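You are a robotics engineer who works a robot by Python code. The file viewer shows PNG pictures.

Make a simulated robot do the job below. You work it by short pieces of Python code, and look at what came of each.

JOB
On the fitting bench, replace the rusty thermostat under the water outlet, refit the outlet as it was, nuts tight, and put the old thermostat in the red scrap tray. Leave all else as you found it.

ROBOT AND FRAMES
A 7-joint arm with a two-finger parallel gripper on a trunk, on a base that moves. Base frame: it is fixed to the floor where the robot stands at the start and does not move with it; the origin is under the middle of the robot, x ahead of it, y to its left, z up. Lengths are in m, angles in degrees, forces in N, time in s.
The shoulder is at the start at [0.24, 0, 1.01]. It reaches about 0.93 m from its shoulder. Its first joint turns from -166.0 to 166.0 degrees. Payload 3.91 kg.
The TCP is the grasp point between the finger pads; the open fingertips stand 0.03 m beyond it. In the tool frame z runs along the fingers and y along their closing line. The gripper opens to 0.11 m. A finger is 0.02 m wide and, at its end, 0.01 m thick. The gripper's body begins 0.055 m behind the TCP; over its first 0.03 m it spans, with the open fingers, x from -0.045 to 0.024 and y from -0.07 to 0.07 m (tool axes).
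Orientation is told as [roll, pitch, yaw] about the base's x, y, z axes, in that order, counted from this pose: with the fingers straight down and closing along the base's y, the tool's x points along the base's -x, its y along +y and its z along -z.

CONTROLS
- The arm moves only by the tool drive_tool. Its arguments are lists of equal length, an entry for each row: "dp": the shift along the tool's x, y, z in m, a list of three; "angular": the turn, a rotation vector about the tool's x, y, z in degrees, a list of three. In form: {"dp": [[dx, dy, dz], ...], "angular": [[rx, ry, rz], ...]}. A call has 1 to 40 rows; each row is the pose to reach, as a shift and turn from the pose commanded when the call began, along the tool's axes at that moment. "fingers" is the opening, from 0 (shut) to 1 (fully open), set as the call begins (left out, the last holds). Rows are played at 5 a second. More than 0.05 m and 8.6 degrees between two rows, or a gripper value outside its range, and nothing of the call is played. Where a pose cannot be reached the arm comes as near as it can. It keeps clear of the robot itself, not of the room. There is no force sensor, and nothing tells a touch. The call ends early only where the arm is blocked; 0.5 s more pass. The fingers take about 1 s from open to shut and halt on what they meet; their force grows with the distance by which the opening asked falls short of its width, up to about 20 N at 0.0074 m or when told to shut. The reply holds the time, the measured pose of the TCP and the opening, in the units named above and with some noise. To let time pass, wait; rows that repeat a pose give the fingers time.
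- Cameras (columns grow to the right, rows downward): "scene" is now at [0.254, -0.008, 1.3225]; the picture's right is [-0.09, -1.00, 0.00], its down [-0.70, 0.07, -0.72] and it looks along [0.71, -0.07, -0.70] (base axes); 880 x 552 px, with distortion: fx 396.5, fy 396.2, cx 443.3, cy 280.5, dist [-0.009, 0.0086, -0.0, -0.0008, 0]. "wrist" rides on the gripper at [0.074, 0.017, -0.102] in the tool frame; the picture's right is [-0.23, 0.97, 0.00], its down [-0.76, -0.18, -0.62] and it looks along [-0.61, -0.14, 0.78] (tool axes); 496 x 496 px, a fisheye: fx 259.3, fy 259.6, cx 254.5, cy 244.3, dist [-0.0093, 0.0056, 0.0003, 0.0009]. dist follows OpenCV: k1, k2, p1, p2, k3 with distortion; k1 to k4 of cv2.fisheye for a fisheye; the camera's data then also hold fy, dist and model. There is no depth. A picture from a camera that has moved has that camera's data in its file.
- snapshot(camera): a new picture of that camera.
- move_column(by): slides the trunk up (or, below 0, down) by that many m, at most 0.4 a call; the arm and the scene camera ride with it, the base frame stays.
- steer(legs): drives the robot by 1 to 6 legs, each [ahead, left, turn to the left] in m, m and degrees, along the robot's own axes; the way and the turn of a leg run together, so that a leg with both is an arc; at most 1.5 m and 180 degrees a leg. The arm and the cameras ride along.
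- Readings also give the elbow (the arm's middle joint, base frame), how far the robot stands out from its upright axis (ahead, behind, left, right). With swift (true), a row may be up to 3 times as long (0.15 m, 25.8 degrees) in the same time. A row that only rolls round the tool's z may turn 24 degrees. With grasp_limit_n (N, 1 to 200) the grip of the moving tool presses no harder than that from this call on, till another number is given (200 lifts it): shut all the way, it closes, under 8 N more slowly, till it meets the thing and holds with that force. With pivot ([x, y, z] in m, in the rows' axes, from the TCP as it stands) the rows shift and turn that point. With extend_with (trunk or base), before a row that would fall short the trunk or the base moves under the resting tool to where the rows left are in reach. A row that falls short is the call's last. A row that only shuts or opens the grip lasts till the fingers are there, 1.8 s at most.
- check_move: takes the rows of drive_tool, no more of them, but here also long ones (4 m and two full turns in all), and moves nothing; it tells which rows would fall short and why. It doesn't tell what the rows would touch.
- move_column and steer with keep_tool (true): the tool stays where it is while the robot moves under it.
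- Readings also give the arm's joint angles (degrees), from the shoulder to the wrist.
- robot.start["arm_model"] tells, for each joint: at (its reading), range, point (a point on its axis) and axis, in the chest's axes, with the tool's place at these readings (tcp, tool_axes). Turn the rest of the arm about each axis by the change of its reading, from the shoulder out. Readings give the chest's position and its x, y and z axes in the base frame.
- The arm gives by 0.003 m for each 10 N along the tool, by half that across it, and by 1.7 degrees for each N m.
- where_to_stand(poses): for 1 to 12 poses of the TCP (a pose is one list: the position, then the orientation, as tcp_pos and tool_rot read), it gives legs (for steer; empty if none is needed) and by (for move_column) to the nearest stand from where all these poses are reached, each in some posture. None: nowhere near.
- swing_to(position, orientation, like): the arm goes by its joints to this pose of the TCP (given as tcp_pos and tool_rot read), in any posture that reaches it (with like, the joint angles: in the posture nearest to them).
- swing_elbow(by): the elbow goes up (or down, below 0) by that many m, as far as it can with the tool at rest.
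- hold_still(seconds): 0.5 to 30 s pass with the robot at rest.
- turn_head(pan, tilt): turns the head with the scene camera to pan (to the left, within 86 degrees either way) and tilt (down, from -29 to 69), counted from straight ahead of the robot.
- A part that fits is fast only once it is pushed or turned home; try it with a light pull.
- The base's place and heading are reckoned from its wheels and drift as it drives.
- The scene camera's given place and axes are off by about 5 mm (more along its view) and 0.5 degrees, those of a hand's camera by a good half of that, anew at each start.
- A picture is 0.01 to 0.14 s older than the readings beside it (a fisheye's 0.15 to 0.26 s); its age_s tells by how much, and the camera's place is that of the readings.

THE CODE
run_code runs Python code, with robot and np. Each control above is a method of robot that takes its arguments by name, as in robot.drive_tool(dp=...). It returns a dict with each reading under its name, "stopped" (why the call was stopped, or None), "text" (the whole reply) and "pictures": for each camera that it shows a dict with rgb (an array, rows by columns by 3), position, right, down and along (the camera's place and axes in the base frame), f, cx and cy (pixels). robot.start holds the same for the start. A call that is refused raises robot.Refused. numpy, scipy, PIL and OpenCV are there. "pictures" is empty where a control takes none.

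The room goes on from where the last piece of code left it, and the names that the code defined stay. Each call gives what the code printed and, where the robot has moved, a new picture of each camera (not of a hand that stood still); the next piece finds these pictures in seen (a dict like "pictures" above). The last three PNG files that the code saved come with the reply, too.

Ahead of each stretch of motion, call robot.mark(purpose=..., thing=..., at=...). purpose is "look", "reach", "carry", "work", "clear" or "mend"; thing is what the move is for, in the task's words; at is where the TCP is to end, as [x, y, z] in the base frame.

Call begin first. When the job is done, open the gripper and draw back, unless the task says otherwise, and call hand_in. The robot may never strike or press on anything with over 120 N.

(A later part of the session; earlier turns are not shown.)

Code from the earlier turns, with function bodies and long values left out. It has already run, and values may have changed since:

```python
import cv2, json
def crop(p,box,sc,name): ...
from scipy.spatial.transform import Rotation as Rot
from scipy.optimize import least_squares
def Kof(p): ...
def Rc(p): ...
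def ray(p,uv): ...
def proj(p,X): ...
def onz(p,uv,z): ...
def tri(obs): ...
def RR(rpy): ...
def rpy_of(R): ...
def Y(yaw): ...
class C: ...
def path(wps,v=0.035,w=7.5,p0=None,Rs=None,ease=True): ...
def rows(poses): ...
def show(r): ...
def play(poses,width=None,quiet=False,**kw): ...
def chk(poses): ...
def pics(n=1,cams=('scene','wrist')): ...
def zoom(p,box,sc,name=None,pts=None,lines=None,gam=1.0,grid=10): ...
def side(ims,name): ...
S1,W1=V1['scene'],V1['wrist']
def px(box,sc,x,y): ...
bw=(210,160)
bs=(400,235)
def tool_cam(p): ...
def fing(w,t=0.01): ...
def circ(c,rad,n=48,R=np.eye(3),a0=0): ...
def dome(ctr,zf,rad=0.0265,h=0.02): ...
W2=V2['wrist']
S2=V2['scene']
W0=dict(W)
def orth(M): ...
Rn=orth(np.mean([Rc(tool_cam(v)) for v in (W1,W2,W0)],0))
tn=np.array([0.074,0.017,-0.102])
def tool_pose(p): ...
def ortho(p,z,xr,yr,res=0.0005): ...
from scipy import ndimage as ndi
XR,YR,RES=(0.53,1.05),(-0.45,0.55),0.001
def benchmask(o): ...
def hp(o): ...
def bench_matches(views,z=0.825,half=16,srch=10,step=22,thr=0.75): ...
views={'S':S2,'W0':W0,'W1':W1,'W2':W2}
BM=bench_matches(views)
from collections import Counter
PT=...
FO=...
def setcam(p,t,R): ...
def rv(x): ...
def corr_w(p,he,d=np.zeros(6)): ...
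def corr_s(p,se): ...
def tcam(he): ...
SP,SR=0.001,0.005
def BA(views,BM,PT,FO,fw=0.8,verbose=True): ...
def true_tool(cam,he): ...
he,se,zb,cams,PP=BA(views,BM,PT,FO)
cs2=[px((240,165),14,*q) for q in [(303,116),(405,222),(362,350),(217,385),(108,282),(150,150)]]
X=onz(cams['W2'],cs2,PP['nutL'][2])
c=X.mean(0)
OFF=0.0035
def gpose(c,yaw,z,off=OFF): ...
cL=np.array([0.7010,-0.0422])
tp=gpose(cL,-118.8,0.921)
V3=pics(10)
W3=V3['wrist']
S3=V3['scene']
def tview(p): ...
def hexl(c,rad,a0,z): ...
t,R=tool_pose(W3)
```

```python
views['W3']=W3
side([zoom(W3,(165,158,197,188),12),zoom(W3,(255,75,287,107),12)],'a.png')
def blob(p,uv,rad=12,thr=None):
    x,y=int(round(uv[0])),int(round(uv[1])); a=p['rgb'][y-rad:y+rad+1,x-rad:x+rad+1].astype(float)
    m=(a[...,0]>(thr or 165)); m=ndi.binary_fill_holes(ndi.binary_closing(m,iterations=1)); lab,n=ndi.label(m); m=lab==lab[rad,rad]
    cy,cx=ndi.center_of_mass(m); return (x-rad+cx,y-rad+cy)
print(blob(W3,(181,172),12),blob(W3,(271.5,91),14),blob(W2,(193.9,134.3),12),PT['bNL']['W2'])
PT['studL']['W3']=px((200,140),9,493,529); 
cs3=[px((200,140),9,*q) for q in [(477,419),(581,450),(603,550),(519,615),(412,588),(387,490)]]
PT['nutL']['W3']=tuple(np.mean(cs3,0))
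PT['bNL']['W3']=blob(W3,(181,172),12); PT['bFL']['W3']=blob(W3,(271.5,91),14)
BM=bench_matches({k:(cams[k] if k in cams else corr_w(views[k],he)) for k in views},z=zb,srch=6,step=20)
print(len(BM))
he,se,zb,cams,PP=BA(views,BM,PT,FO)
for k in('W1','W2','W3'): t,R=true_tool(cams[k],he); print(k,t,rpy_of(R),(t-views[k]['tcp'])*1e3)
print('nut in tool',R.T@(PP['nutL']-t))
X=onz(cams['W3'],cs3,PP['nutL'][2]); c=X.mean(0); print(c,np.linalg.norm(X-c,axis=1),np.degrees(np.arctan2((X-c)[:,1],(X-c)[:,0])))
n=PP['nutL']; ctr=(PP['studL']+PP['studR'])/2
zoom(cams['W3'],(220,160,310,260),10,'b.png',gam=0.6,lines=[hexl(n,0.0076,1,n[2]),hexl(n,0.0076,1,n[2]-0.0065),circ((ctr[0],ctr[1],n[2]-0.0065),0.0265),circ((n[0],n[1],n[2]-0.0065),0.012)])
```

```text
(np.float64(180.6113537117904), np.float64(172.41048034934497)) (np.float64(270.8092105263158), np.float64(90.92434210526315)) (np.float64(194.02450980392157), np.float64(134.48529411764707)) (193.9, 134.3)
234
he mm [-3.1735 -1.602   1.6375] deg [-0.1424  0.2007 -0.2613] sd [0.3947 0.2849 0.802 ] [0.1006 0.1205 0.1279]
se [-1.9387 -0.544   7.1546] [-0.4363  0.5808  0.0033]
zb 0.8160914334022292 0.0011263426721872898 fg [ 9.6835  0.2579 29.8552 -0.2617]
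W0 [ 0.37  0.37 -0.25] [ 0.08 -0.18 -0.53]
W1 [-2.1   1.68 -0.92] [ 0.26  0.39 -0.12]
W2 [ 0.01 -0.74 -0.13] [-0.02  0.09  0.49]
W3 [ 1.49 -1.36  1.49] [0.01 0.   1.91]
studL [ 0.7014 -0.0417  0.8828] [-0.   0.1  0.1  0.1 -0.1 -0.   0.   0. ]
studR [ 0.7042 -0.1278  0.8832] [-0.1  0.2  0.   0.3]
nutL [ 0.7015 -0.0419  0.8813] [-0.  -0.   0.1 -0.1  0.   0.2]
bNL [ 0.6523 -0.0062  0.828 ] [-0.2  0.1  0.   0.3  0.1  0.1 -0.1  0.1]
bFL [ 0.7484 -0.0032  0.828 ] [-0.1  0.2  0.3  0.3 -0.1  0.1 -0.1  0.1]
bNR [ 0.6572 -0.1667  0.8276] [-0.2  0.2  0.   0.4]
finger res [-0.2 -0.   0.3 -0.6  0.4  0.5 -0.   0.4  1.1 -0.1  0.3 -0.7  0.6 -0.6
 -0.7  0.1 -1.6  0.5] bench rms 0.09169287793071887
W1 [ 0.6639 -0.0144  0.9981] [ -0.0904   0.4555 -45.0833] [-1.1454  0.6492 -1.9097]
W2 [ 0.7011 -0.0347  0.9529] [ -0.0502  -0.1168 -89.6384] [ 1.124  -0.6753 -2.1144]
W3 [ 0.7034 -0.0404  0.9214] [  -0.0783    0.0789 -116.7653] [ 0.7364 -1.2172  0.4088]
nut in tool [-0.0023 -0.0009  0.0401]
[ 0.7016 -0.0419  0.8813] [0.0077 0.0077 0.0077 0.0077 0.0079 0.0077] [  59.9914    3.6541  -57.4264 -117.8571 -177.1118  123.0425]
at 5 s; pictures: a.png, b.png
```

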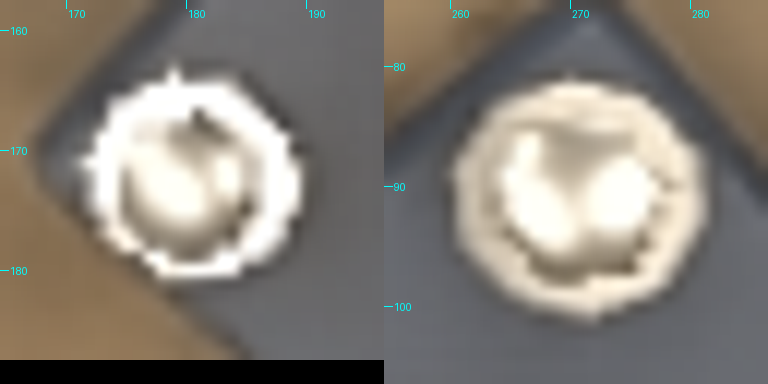

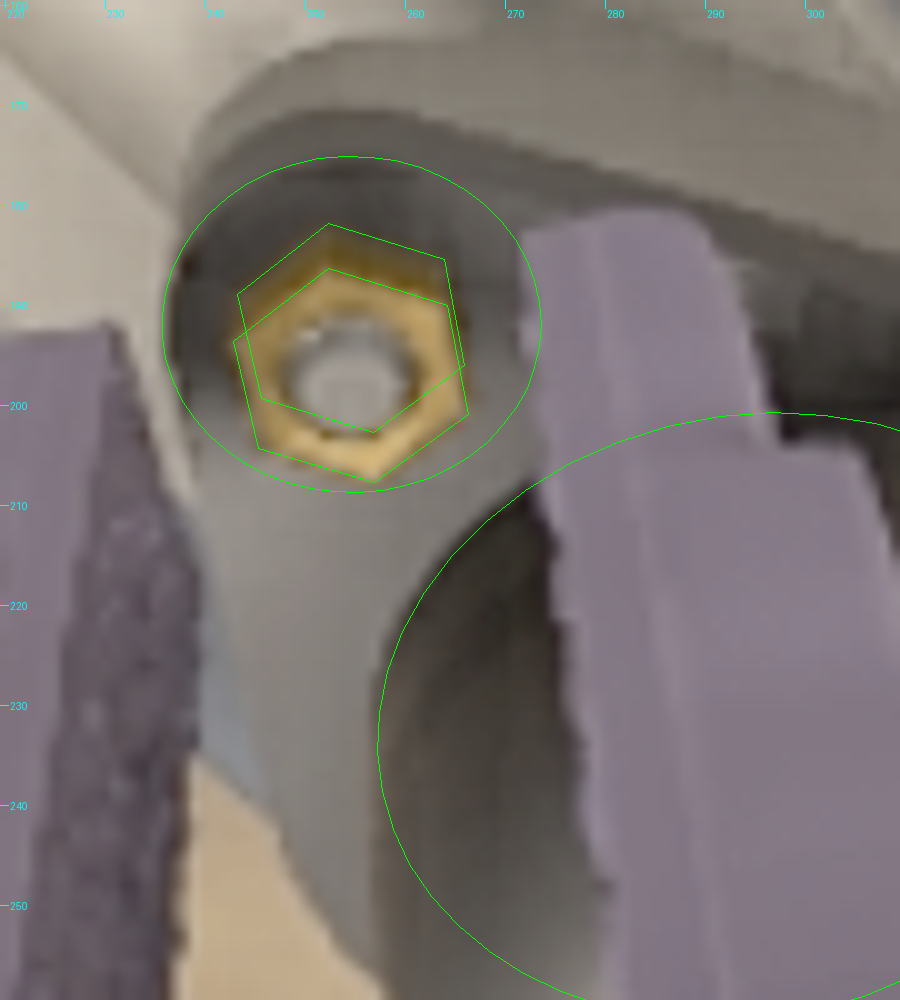

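```python
print(W3['age_s'],seen['wrist']['age_s'])
V3b=pics(6); W3b=V3b['wrist']; print(W3b['age_s'])
for v in(W3,seen['wrist'],W3b): print(blob(v,(181,172),12),blob(v,(271.5,91),14),v['position'])
import time; time.sleep(0.5)
v=robot.snapshot(camera='wrist')['pictures']['wrist']; print(blob(v,(181,172),12),blob(v,(271.5,91),14),v['position'],v['age_s'])
```

```text
0.193 0.193
0.193
(np.float64(180.6113537117904), np.float64(172.41048034934497)) (np.float64(270.8092105263158), np.float64(90.92434210526315)) [0.7524 0.0176 1.022 ]
(np.float64(180.7079646017699), np.float64(172.4070796460177)) (np.float64(270.9023569023569), np.float64(90.92592592592592)) [0.7524 0.0176 1.022 ]
(np.float64(180.7079646017699), np.float64(172.4070796460177)) (np.float64(270.817880794702), np.float64(90.89403973509934)) [0.7524 0.0176 1.022 ]
(np.float64(180.7079646017699), np.float64(172.4070796460177)) (np.float64(270.9087837837838), np.float64(90.89527027027027)) [0.7524 0.0176 1.022 ] 0.193
at 5 s; pictures: none, as the robot has not moved
```

```python
cL=np.array([0.7006,-0.0408]); zg=0.9080; OFF=0.0035
tp=gpose(cL,-118.0,zg)
robot.mark(purpose='reach',thing='left nut of the water outlet',at=tp[0].tolist())
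def ease(tp,n,hold=1):
    q,Q=tp[:2]; v_=Rot.from_matrix(C.R.T@Q).as_rotvec(); out=[]
    for i in range(1,n+1):
        t=np.sin(i/n*np.pi/2); out.append((C.p+(q-C.p)*t,C.R@rv(v_*t)))
    return out+[out[-1]]*hold
r=play(ease(tp,4))
V4=pics(6); W4=V4['wrist']
def nutview(p,name,zt,a0=0,w=None,x=-OFF,y=0,gam=0.7,sc=10,box=(215,165,300,245)):
    L=[hexl((x,y),0.0075,a0,zt)]+(fing(w) if w else [])
    return zoom(tview(p),box,sc,name,gam=gam,lines=L)
nutview(W4,'a.png',0.025,w=0.022)
```

```text
t 6.5 tcp [0.7025, -0.0374, 0.9084] [-0.1, 0.0, -118.1] w 0.0218 q [61.2, 108.1, -87.2, 109.2, 108.0, -86.7, 166.0] stop None | err mm [0.3 0.3 0.4] rot [ 0.   0.1 -0.1]
at 7 s; pictures: scene, wrist, a.png
```

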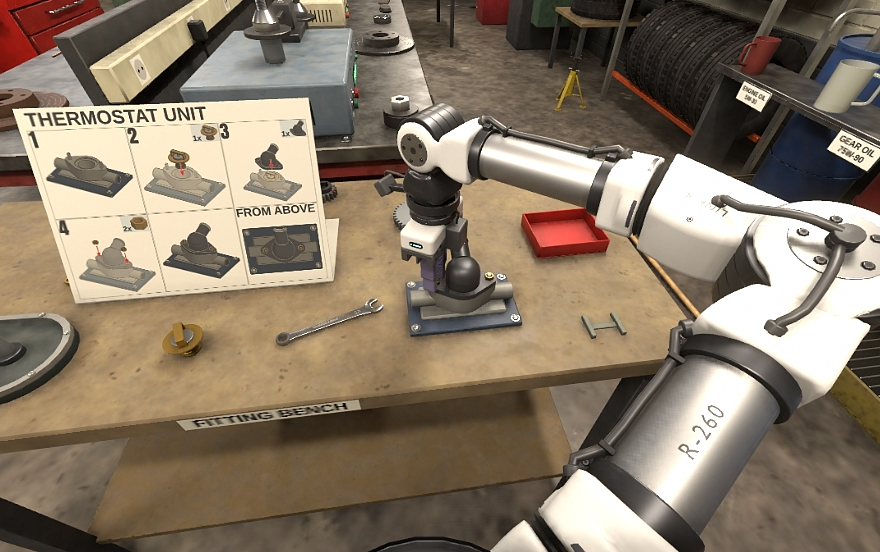

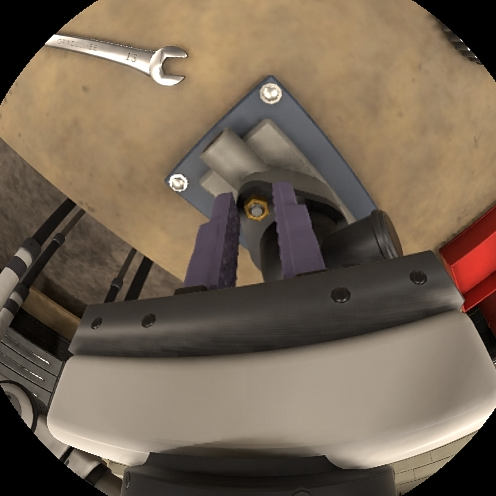

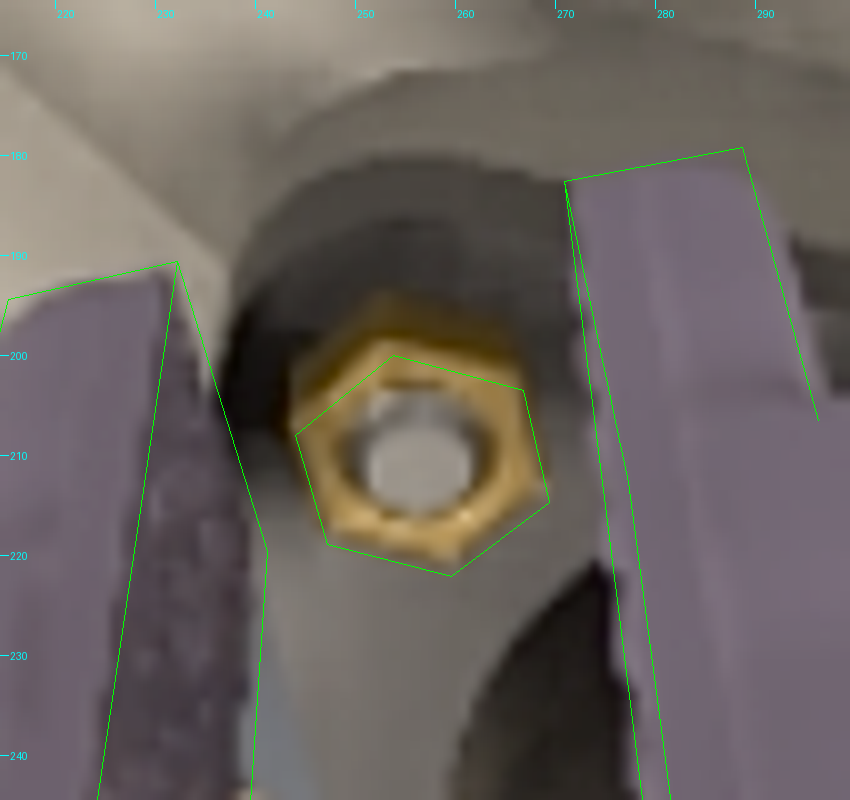

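```python
views['W4']=W4
b4=(215,165)
PT['studL']['W4']=px(b4,10,419,467)
cs4=[px(b4,10,*q) for q in [(381,337),(524,367),(550,490),(452,563),(325,532),(290,422)]]
PT['nutL']['W4']=tuple(np.mean(cs4,0))
PT['bNL']['W4']=blob(W4,(178,182),12); PT['bFL']['W4']=blob(W4,(270.5,93),15)
BM=bench_matches({k:(cams[k] if k in cams else corr_w(views[k],he)) for k in views},z=zb,srch=6,step=20)
he,se,zb,cams,PP=BA(views,BM,PT,FO)
for k in('W1','W2','W3','W4'): t,R=true_tool(cams[k],he); print(k,t,rpy_of(R),(t-views[k]['tcp'])*1e3)
print('nut in tool',R.T@(PP['nutL']-t),R.T@(PP['studL']-t))
X=onz(cams['W4'],cs4,PP['nutL'][2]); c=X.mean(0); print(c,np.linalg.norm(X-c,axis=1),np.degrees(np.arctan2((X-c)[:,1],(X-c)[:,0])))
```

```text
he mm [-2.9632 -1.4517  1.4927] deg [-0.1115  0.1587 -0.2076] sd [0.391  0.2748 0.802 ] [0.0949 0.1106 0.1251]
se [-2.0243 -0.6174  7.4485] [-0.4599  0.5473  0.0019]
zb 0.8168020858650311 0.001052293369985563 fg [ 9.7047  0.3311 29.8613 -0.2547]
W0 [ 0.31  0.05 -0.25] [ 0.13 -0.12 -0.46]
W1 [-2.71  1.8  -0.92] [ 0.34  0.42 -0.04]
W2 [-0.73 -0.46 -0.1 ] [0.02 0.12 0.54]
W3 [ 0.81 -1.05  1.63] [-0.02  0.11  1.99]
W4 [ 1.87 -0.4  -0.17] [-0.15  0.15 -0.36]
studL [ 0.7007 -0.0413  0.8832] [ 0.1  0.1  0.2  0.2 -0.   0.1  0.   0.1 -0.4 -0.1]
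studR [ 0.7034 -0.1271  0.8838] [-0.1  0.2  0.   0.3]
nutL [ 0.7008 -0.0416  0.8815] [-0.  -0.1  0.2 -0.   0.   0.1 -0.1  0.1]
bNL [ 0.6516 -0.0057  0.8286] [-0.2  0.2  0.1  0.3  0.1  0.2 -0.1 -0.  -0.   0.1]
bFL [ 0.7476 -0.0027  0.8285] [-0.1  0.2  0.3  0.4 -0.   0.1 -0.1  0.1 -0.1  0.1]
bNR [ 0.6565 -0.1659  0.8283] [-0.2  0.2  0.   0.4]
finger res [-0.1  0.   0.4 -0.6  0.4  0.4 -0.   0.4  1.2 -0.2  0.4 -0.8  0.5 -0.6
 -0.6  0.  -1.7  0.6] bench rms 0.10090031836016013
W1 [ 0.6632 -0.0142  0.9981] [ -0.0511   0.5278 -45.0077] [-1.751  0.775 -1.912]
W2 [ 0.7004 -0.0344  0.9529] [ -0.0717  -0.076  -89.5894] [ 0.3898 -0.4016 -2.0879]
W3 [ 0.7027 -0.04    0.9216] [  -0.1601    0.0113 -116.6825] [ 0.0506 -0.902   0.5554]
W4 [ 0.7025 -0.0388  0.908 ] [  -0.0295   -0.0786 -118.5153] [ 0.2831 -1.0451 -0.0403]
nut in tool [-0.0032 -0.0002  0.0265] [-0.003  -0.0004  0.0248]
[ 0.7008 -0.0416  0.8815] [0.0079 0.0081 0.0079 0.0077 0.0077 0.0077] [  64.9132    2.9958  -59.598  -117.3335 -177.4441  122.7757]
at 7 s; pictures: none, as the robot has not moved
```

```python
zg=0.9063
robot.mark(purpose='work',thing='left nut of the water outlet',at=gpose(cL,-88,zg)[0].tolist())
r=play([gpose(cL,-118,zg)])
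r=play([gpose(cL,-118,zg)],width=0.0)
ps=[gpose(cL,y,zg) for y in(-112,-104,-96,-90,-88,-88)]
r=play(ps)
V5=pics(4); W5=V5['wrist']
nutview(W5,'a.png',0.0248,w=r['grip_width'])
```

```text
t 6.9 tcp [0.7025, -0.0374, 0.9084] [-0.1, 0.0, -118.1] w 0.0218 q [61.2, 108.0, -87.2, 109.2, 107.9, -86.7, 166.0] stop None | err mm [0.3 0.3 2.1] rot [ 0.   0.1 -0.1]
t 7.9 tcp [0.7025, -0.0374, 0.9084] [0.2, 0.0, -117.9] w 0.0124 q [61.2, 108.1, -87.2, 109.2, 107.8, -86.6, 166.0] stop None | err mm [0.3 0.3 2.1] rot [-0.1 -0.2  0.1]
t 9.2 tcp [0.7011, -0.0377, 0.909] [0.2, -0.2, -88.1] w 0.0124 q [60.9, 104.9, -85.1, 109.6, 105.4, -89.6, 137.3] stop None | err mm [ 0.6 -0.4  2.7] rot [-0.2 -0.2 -0.1]
at 9 s; pictures: scene, wrist, a.png
```

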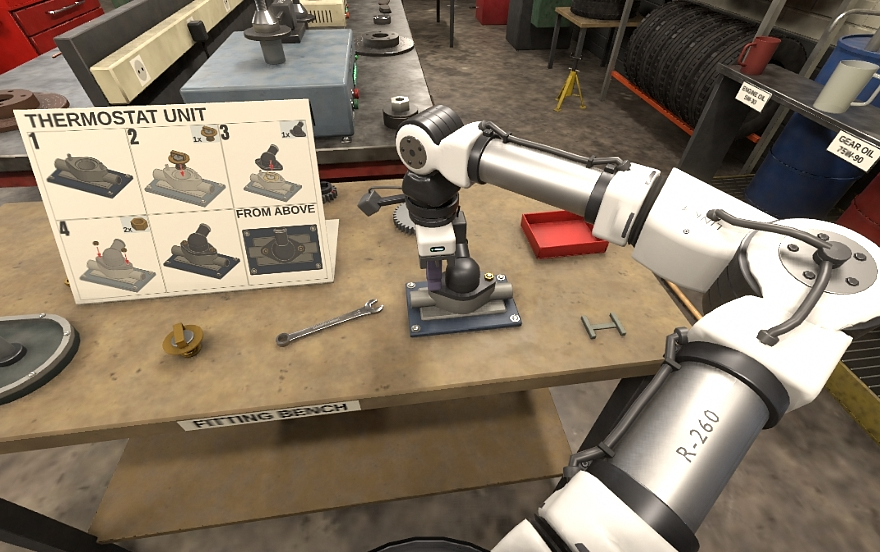

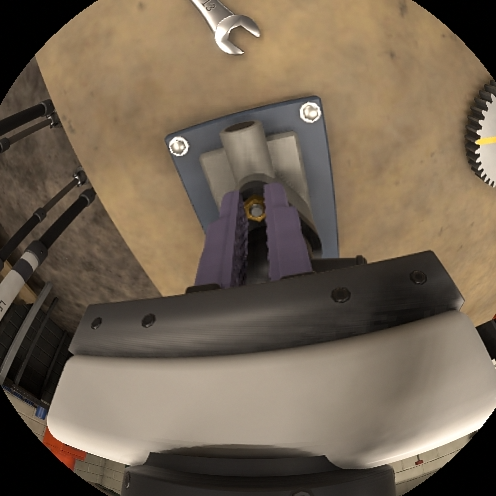

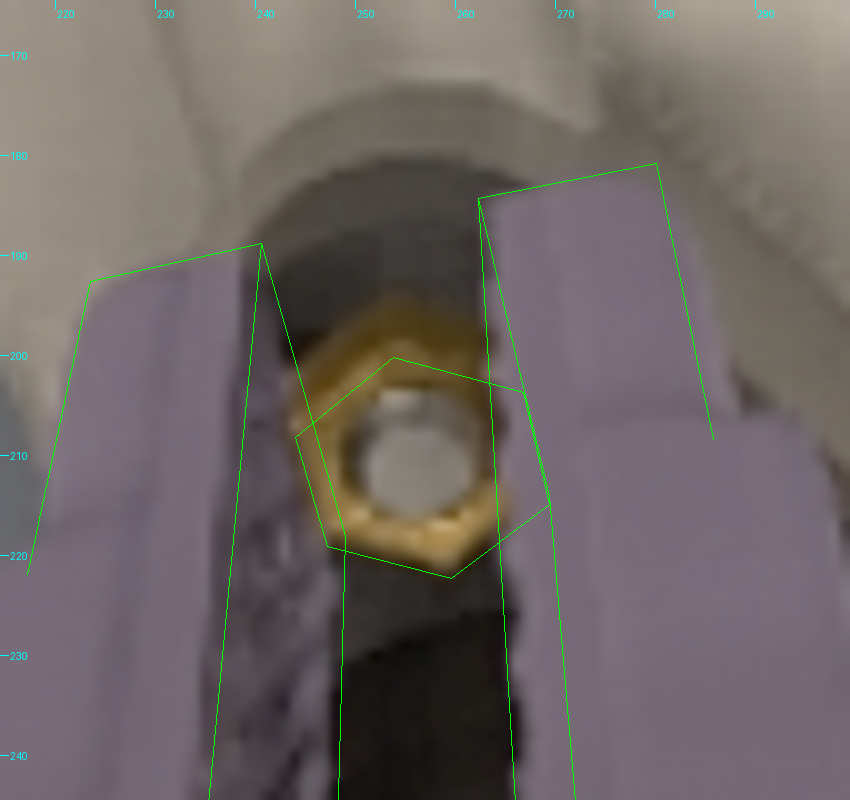

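```python
import datetime; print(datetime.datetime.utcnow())
def roll(c,yaw1,z,width=None,n=4,pre=0,hold=0,off=None,quiet=True,**kw):
    """turn about the vertical nut axis c to yaw1, using the pivot; pre: leading rows that only work the fingers"""
    off=OFF if off is None else off
    piv=np.array([-off,0,0]); P0_=C.p+C.R@piv; P1=np.array([c[0],c[1],z]); yaw0=rpy_of(C.R)[2]
    d=(yaw1-yaw0+180)%360-180
    ts=[0]*pre+[i/n for i in range(1,n+1)]+[1]*hold
    a=dict(dp=[(C.R.T@(P1-P0_)*t).tolist() for t in ts],angular=[[0,0,-d*t] for t in ts],pivot=piv.tolist())
    if width is not None: a['fingers']=width/0.11
    r=robot.drive_tool(**a,**kw)
    C.p,C.R=gpose(c,yaw1,z,off); C.last=r; C.log.append((C.p.copy(),C.R.copy(),{k:v for k,v in r.items() if k!='pictures'}))
    if not quiet or r['stopped']: show(r)
    return r
zg=0.9100
r=roll(cL,-58,zg,n=4,quiet=False)
try:
    r=roll(cL,-118,zg,width=0.020,pre=1,n=4,quiet=False)
except robot.Refused as e: print('refused',e)
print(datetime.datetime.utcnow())
```

```text
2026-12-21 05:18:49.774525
t 10.5 tcp [0.7003, -0.0372, 0.909] [0.1, 0.1, -57.9] w 0.0124 q [61.1, 102.8, -83.1, 109.6, 104.4, -92.0, 107.5] stop None | err mm [ 1.6  0.6 -1. ] rot [ 0.1 -0.   0.1]
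t 12.4 tcp [0.7025, -0.0383, 0.9083] [-0.1, -0.2, -118.0] w 0.0204 q [61.0, 108.3, -87.6, 109.0, 108.1, -86.5, 165.8] stop None | err mm [ 0.3 -0.6 -1.7] rot [-0.1  0.2 -0. ]
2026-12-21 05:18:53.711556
at 12 s; pictures: scene, wrist
```

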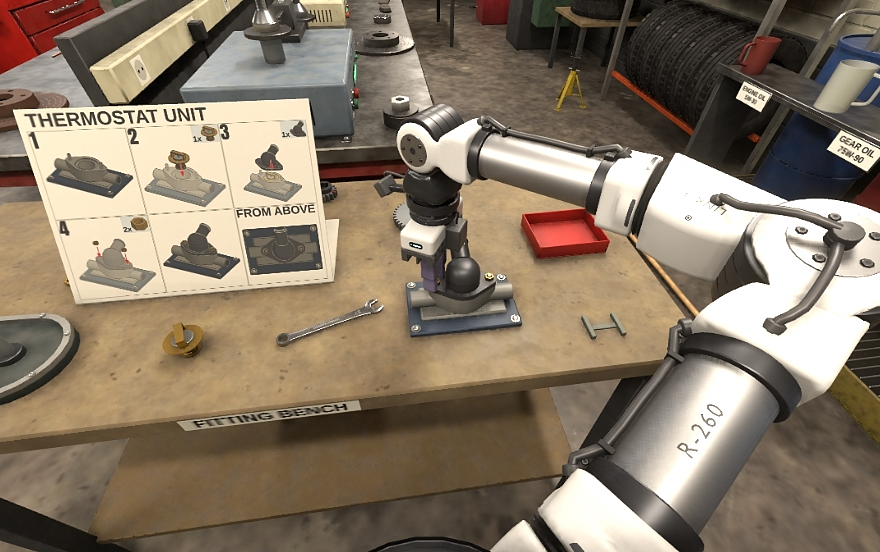

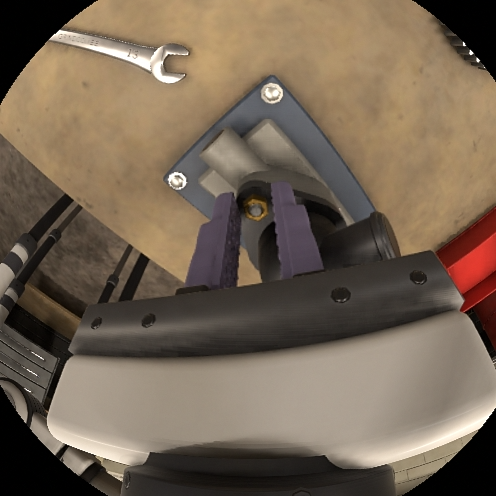

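```python
Wa=pics(6,('wrist',))['wrist']
side([zoom(v,(235,185,280,230),14,gam=0.7) for v in(W4,Wa)],'a.png')
```

```text
at 12 s; pictures: a.png
```

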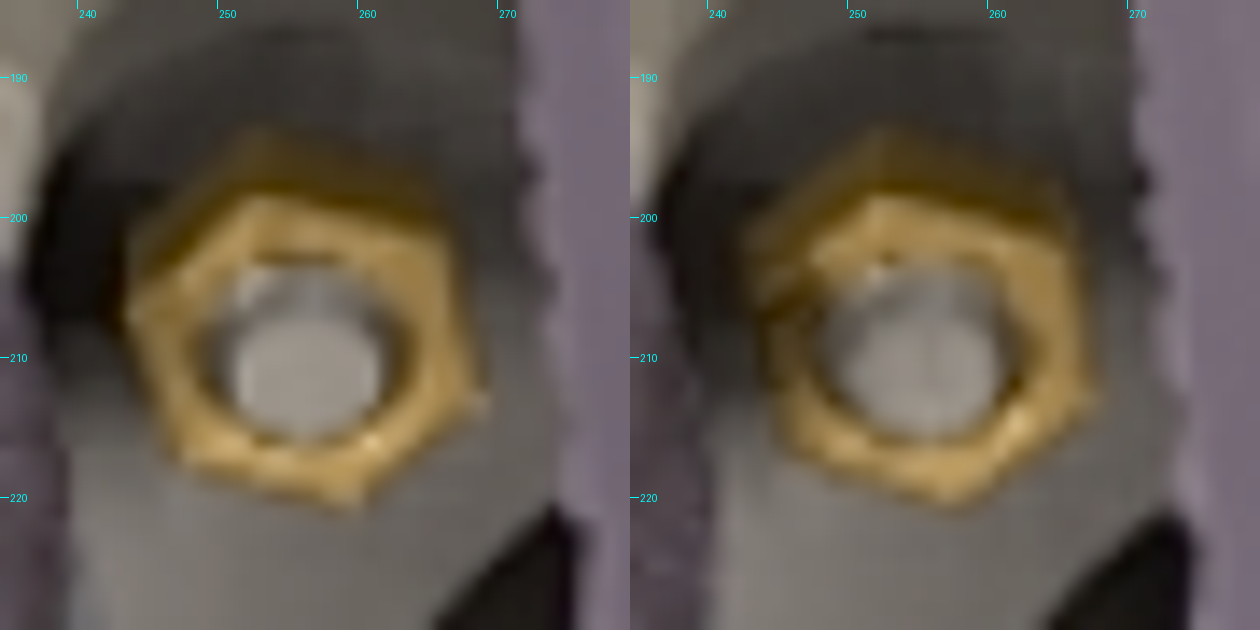

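```python
PITCH=0.00125
NS={'L':1,'R':0}
def stroke(c,y0,y1,z0,z1,z2=None,hold=0,n=3,ret=True):
    r1=roll(c,y1,z1,width=0.004,pre=1,n=n)
    if r1['stopped'] or not ret: return r1,None
    r2=roll(c,y0,z1 if z2 is None else z2,width=0.020,pre=1,n=n,hold=hold)
    return r1,r2
robot.mark(purpose='work',thing='left nut of the water outlet',at=gpose(cL,-118,zg+0.001)[0].tolist())
for i in range(5):
    r1,r2=stroke(cL,-118,-58,zg,zg+PITCH/6,hold=1 if i==4 else 0); zg+=PITCH/6; NS['L']+=1
    print(NS['L'],r1['clock'],r1['grip_width'],r1['tcp_pos'],r1['tool_rot'],r2['tcp_pos'],r2['tool_rot'],r2['joint angles'])
Wb=pics(6,('wrist',))['wrist']
side([zoom(v,(235,185,280,230),14,gam=0.7) for v in(W4,Wb)],'a.png')
```

```text
2 14.0 0.0125 [0.7003, -0.0371, 0.91] [0.4, -0.1, -57.8] [0.7023, -0.038, 0.9092] [-0.2, -0.1, -118.1] [61.1, 108.2, -87.1, 109.1, 108.2, -86.9, 166.2]
3 17.4 0.0128 [0.6991, -0.0373, 0.9085] [0.4, -0.1, -57.7] [0.7026, -0.0374, 0.9073] [-0.1, 0.0, -118.2] [61.1, 107.9, -87.2, 109.1, 107.9, -86.8, 166.1]
4 20.8 0.0123 [0.6997, -0.0383, 0.909] [0.1, -0.2, -57.6] [0.7025, -0.0375, 0.9096] [0.0, -0.1, -118.4] [61.1, 107.9, -87.1, 109.0, 107.9, -86.9, 166.2]
5 24.1 0.0125 [0.6988, -0.0364, 0.9089] [0.1, 0.1, -57.7] [0.7016, -0.0371, 0.9081] [0.1, -0.1, -117.9] [61.1, 108.0, -87.2, 109.1, 107.9, -86.7, 166.0]
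6 27.5 0.0125 [0.6993, -0.037, 0.9101] [-0.1, 0.0, -57.9] [0.7025, -0.0356, 0.911] [-0.1, -0.2, -117.9] [61.0, 108.2, -87.1, 109.0, 108.2, -86.9, 165.9]
at 29 s; pictures: scene, wrist, a.png
```

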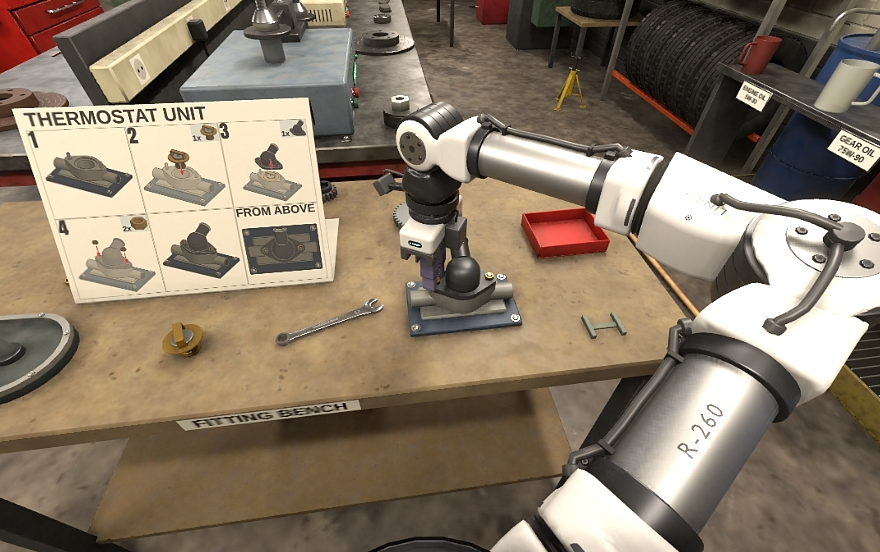

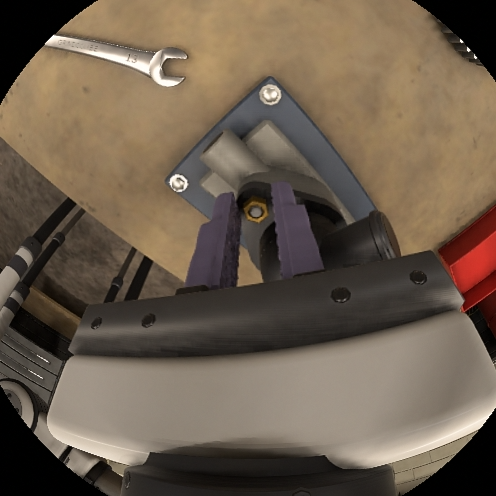

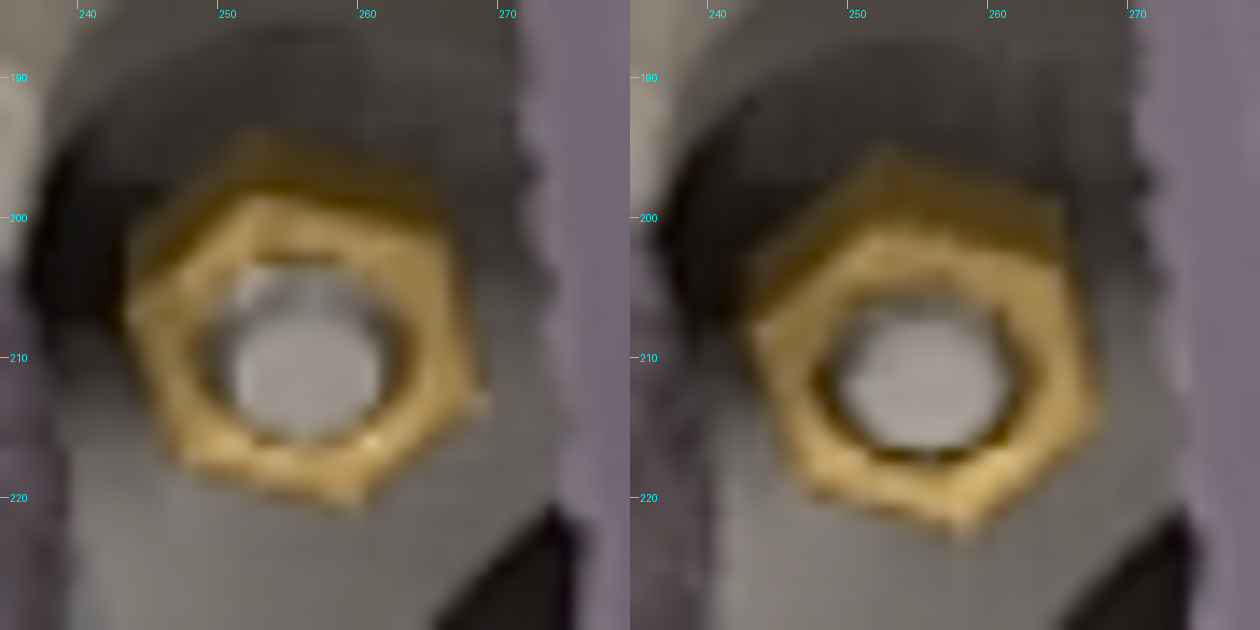

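```python
robot.mark(purpose='work',thing='left nut of the water outlet',at=gpose(cL,-118,zg+0.0025)[0].tolist())
ims=[]
for i in range(12):
    r1,r2=stroke(cL,-118,-58,zg,zg+PITCH/6); zg+=PITCH/6; NS['L']+=1
    print(NS['L'],r1['clock'],r1['grip_width'],r1['tcp_pos'],r2['tcp_pos'],r2['tool_rot'],r1['stopped'],r2['stopped'])
    if i%4==3: ims.append(pics(3,('wrist',))['wrist'])
    if not 0.0115<r1['grip_width']<0.0135: break
side([zoom(v,(235,185,280,230),10,gam=0.7) for v in ims],'a.png')
```

```text
7 31.1 0.0126 [0.6991, -0.0375, 0.9101] [0.7024, -0.0377, 0.9113] [-0.2, -0.1, -118.0] None None
8 34.3 0.0124 [0.6988, -0.0384, 0.9107] [0.7025, -0.0385, 0.9098] [0.1, 0.0, -118.2] None None
9 37.5 0.0124 [0.7006, -0.0379, 0.9106] [0.7016, -0.0386, 0.9116] [0.1, 0.0, -118.0] None None
10 40.7 0.0124 [0.6998, -0.0377, 0.9111] [0.7028, -0.0362, 0.9096] [0.0, -0.3, -117.8] None None
11 44.1 0.0127 [0.6985, -0.0366, 0.9104] [0.7027, -0.0376, 0.9112] [-0.3, -0.1, -118.2] None None
12 47.1 0.0126 [0.699, -0.0374, 0.9098] [0.7024, -0.0384, 0.9113] [-0.1, -0.1, -118.1] None None
13 50.3 0.0124 [0.6998, -0.0374, 0.9118] [0.7027, -0.0368, 0.9121] [0.0, -0.2, -118.2] None None
14 53.7 0.0125 [0.6982, -0.0369, 0.9121] [0.7017, -0.0374, 0.912] [-0.2, -0.2, -118.1] None None
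15 57.0 0.0123 [0.6992, -0.0385, 0.9123] [0.7015, -0.0377, 0.9118] [0.2, -0.1, -117.9] None None
16 60.3 0.0122 [0.7002, -0.0388, 0.911] [0.7015, -0.0374, 0.9117] [-0.2, -0.2, -118.5] None None
17 63.7 0.0125 [0.6992, -0.0387, 0.9125] [0.7017, -0.0372, 0.911] [-0.4, 0.1, -118.0] None None
18 66.9 0.0125 [0.6986, -0.0375, 0.9123] [0.7027, -0.0375, 0.9124] [0.2, 0.1, -117.9] None None
at 69 s; pictures: scene, wrist, a.png
```

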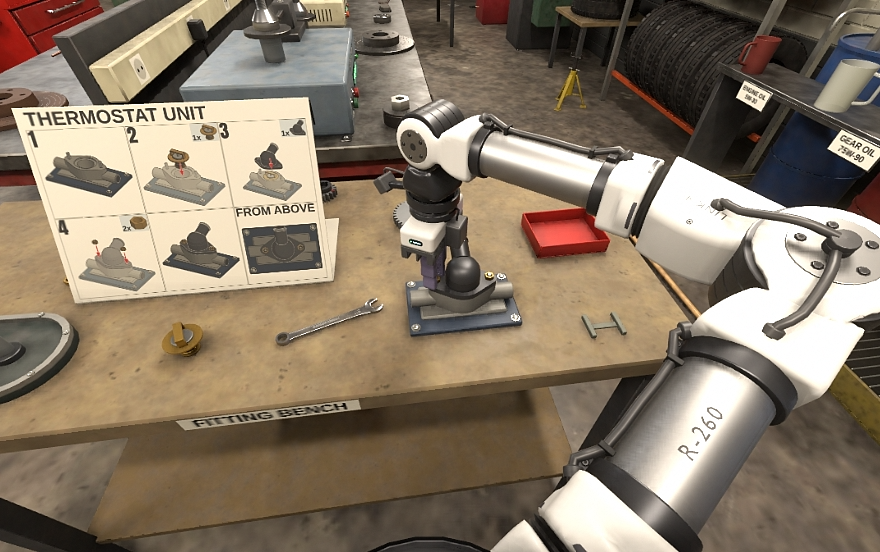

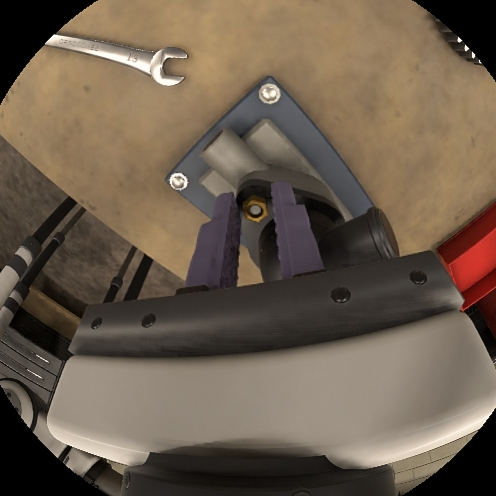

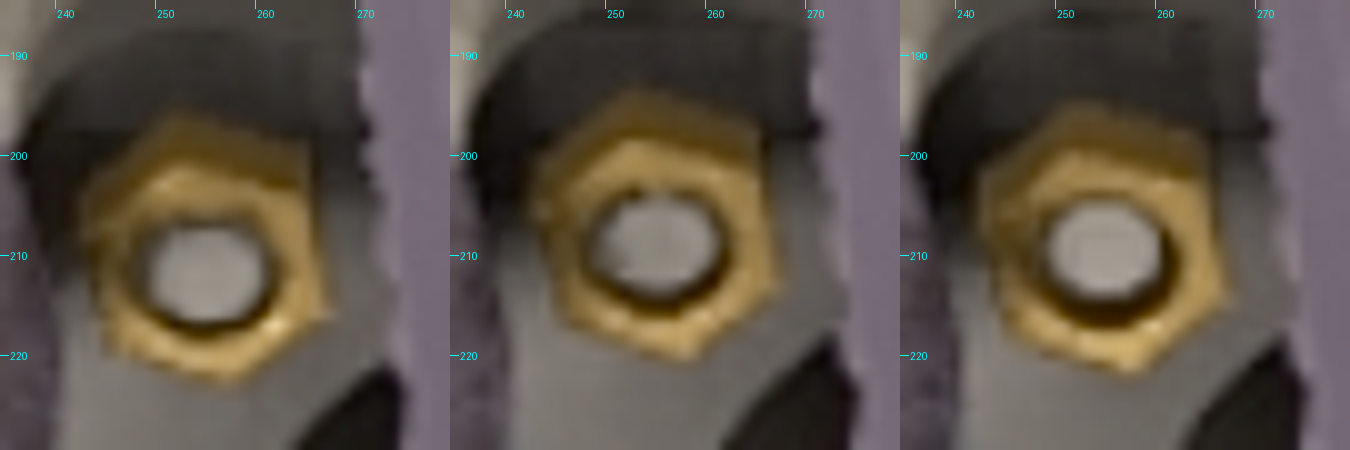

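```python
robot.mark(purpose='work',thing='left nut of the water outlet',at=gpose(cL,-118,zg+0.0025)[0].tolist())
ims=[]
for i in range(12):
    r1,r2=stroke(cL,-118,-58,zg,zg+PITCH/6); zg+=PITCH/6; NS['L']+=1
    print(NS['L'],r1['clock'],r1['grip_width'],r1['tcp_pos'],r2['tcp_pos'],r2['tool_rot'],r1['stopped'],r2['stopped'])
    if i%2==1: ims.append(pics(3,('wrist',))['wrist'])
    if not 0.0115<r1['grip_width']<0.0135: break
side([zoom(v,(235,185,280,230),10,gam=0.7) for v in ims[:3]],'a.png')
side([zoom(v,(235,185,280,230),10,gam=0.7) for v in ims[3:]],'b.png')
```

```text
19 70.5 0.0123 [0.6988, -0.0367, 0.911] [0.7025, -0.0382, 0.9129] [0.0, -0.1, -117.9] None None
20 73.8 0.0124 [0.7001, -0.0375, 0.9131] [0.7016, -0.0366, 0.914] [-0.1, -0.2, -118.1] None None
21 77.3 0.0127 [0.7002, -0.0377, 0.913] [0.7024, -0.0383, 0.9123] [-0.2, -0.1, -117.9] None None
22 80.9 0.0125 [0.6994, -0.0375, 0.9132] [0.7029, -0.038, 0.9137] [0.0, 0.2, -118.0] None None
23 84.5 0.0125 [0.6992, -0.0369, 0.9131] [0.7026, -0.0377, 0.9142] [-0.2, -0.1, -118.0] None None
24 87.8 0.0125 [0.6989, -0.0367, 0.9133] [0.7022, -0.0368, 0.9136] [-0.1, 0.0, -118.0] None None
25 91.2 0.0126 [0.698, -0.0375, 0.9139] [0.7023, -0.0381, 0.9147] [0.0, -0.2, -118.1] None None
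26 94.3 0.0126 [0.6986, -0.0382, 0.9134] [0.7031, -0.0383, 0.9146] [-0.2, 0.2, -118.0] None None
27 97.9 0.0123 [0.6995, -0.0367, 0.9148] [0.7023, -0.037, 0.9143] [-0.1, -0.1, -118.0] None None
28 101.7 0.0123 [0.6978, -0.038, 0.9145] [0.7015, -0.0375, 0.9135] [-0.1, -0.2, -118.1] None None
29 105.1 0.0125 [0.7003, -0.0378, 0.9155] [0.7018, -0.036, 0.9152] [0.1, -0.1, -118.1] None None
30 108.4 0.0125 [0.6984, -0.0372, 0.9151] [0.7029, -0.0378, 0.9152] [-0.1, -0.2, -118.0] None None
at 110 s; pictures: scene, wrist, a.png, b.png
```

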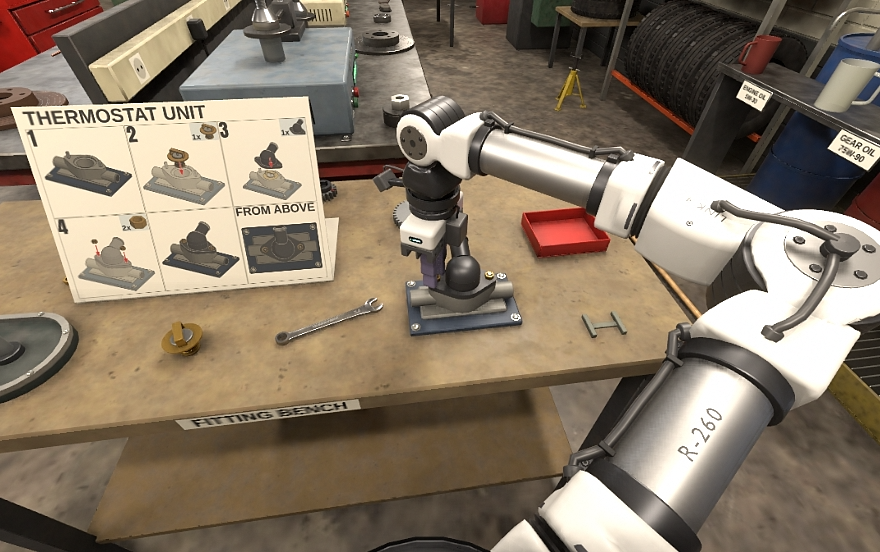

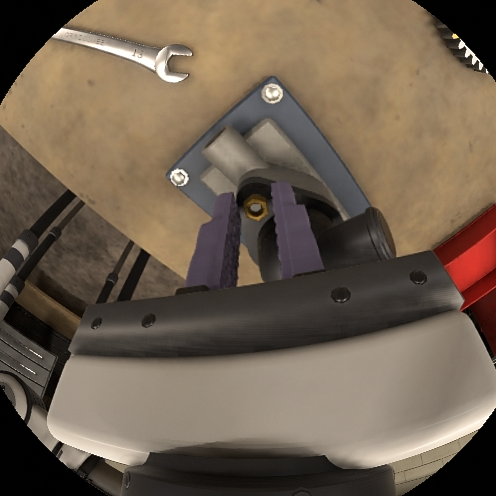

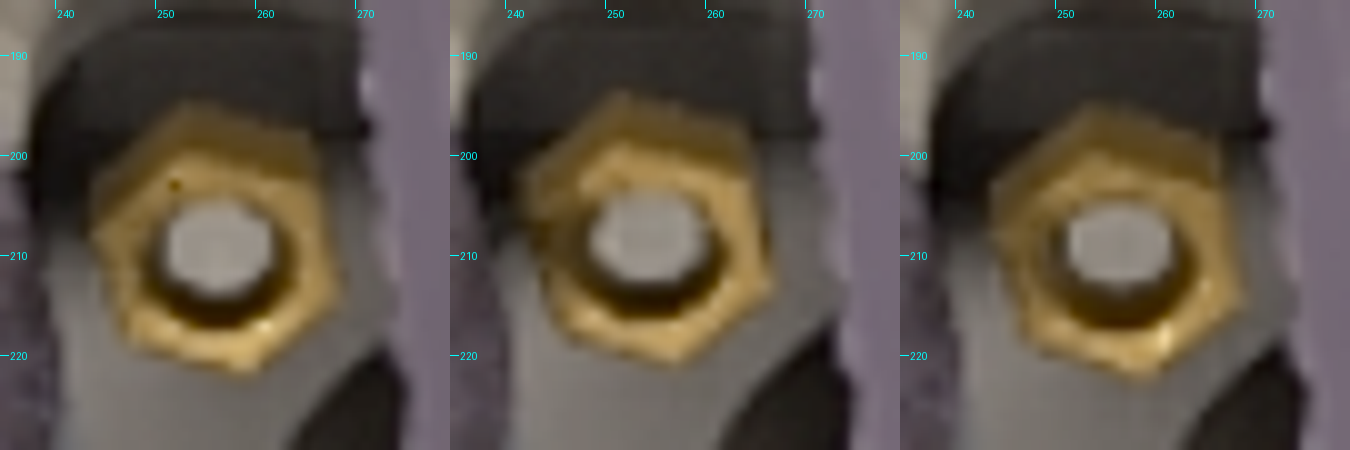

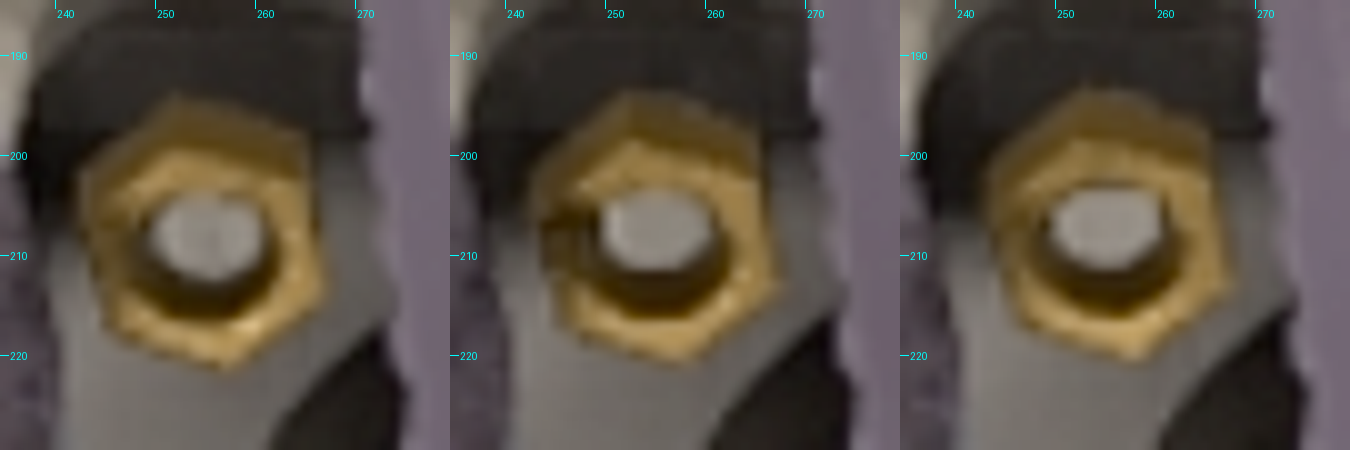

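```python
robot.mark(purpose='work',thing='left nut of the water outlet',at=gpose(cL,-58,zg+0.0027)[0].tolist())
r1=roll(cL,-58,zg+PITCH/6,width=0.004,pre=1,n=3); zg+=PITCH/6; NS['L']+=1; show(r1)
Wa=pics(4,('wrist',))['wrist']
r=play(ease(gpose(cL,-58,zg+0.0025),2,1))
Wb=pics(4,('wrist',))['wrist']
side([zoom(v,(230,170,285,235),12,gam=0.7) for v in (Wa,Wb)],'a.png')
```

```text
t 112.0 tcp [0.6984, -0.038, 0.9163] [0.0, -0.1, -57.8] w 0.0125 q [60.7, 100.8, -80.9, 109.3, 103.3, -94.8, 107.9] stop None | err mm [-0.3 -0.2  0. ] rot [-0.1 -0.1  0.2]
t 112.6 tcp [0.6988, -0.0375, 0.9165] [-0.1, -0.1, -57.8] w 0.0125 q [60.6, 101.0, -80.7, 109.3, 103.5, -95.0, 107.9] stop None | err mm [ 0.1  0.3 -2.3] rot [-0.1  0.   0.2]
at 113 s; pictures: scene, wrist, a.png
```

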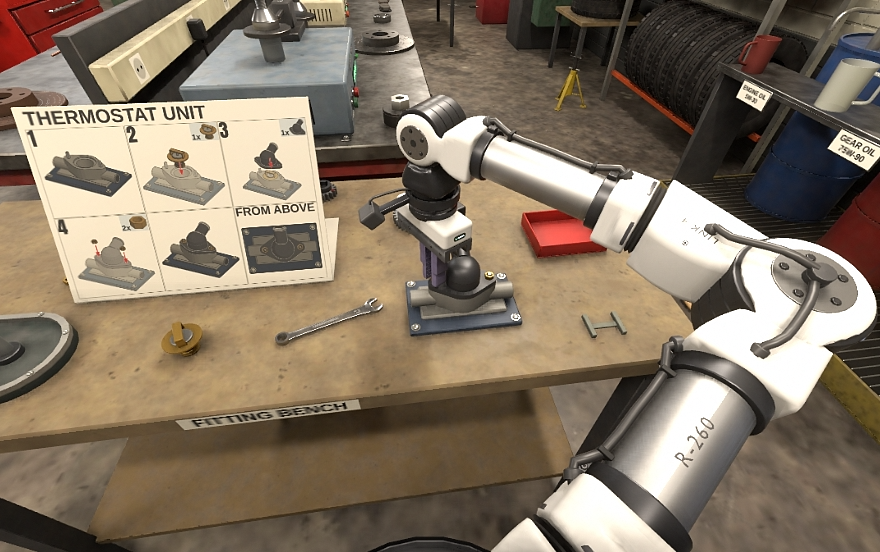

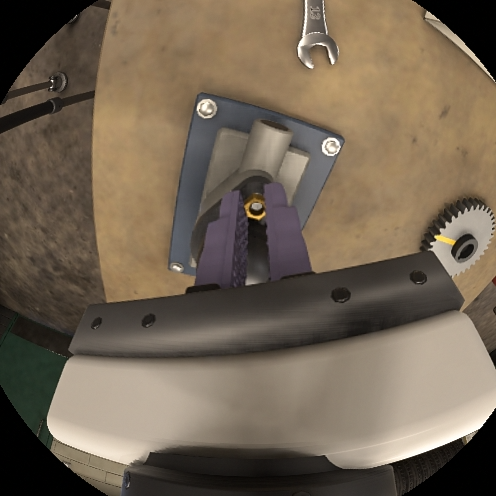

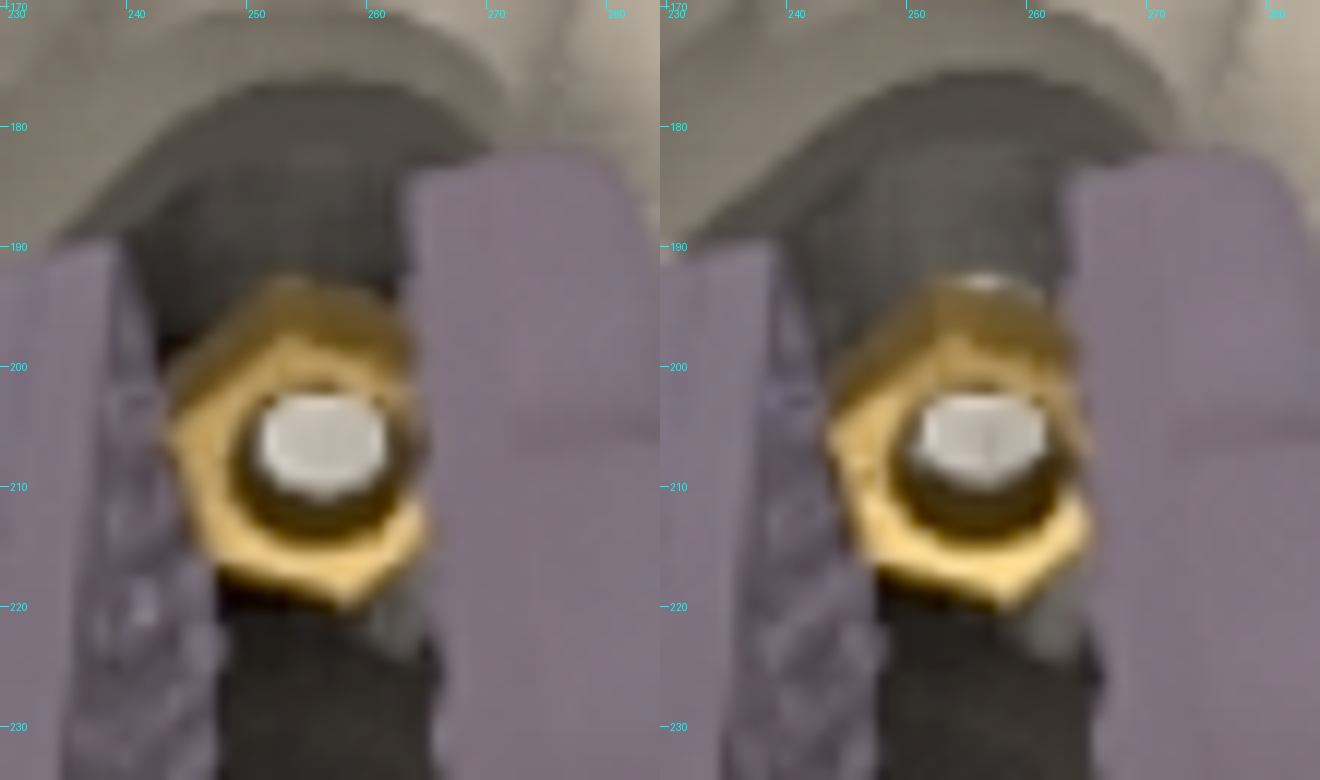

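```python
r=play(ease(gpose(cL,-58,zg+0.0045),2,1))
Wc=pics(4,('wrist',))['wrist']
side([zoom(v,(230,170,285,235),12,gam=0.7) for v in (Wb,Wc)],'a.png')
```

```text
t 113.5 tcp [0.6977, -0.0361, 0.9199] [0.0, 0.2, -58.0] w 0.0125 q [60.6, 101.1, -80.5, 109.1, 103.8, -95.2, 108.1] stop None | err mm [-1.   1.7 -0.9] rot [0.2 0.1 0. ]
at 114 s; pictures: scene, wrist, a.png
```

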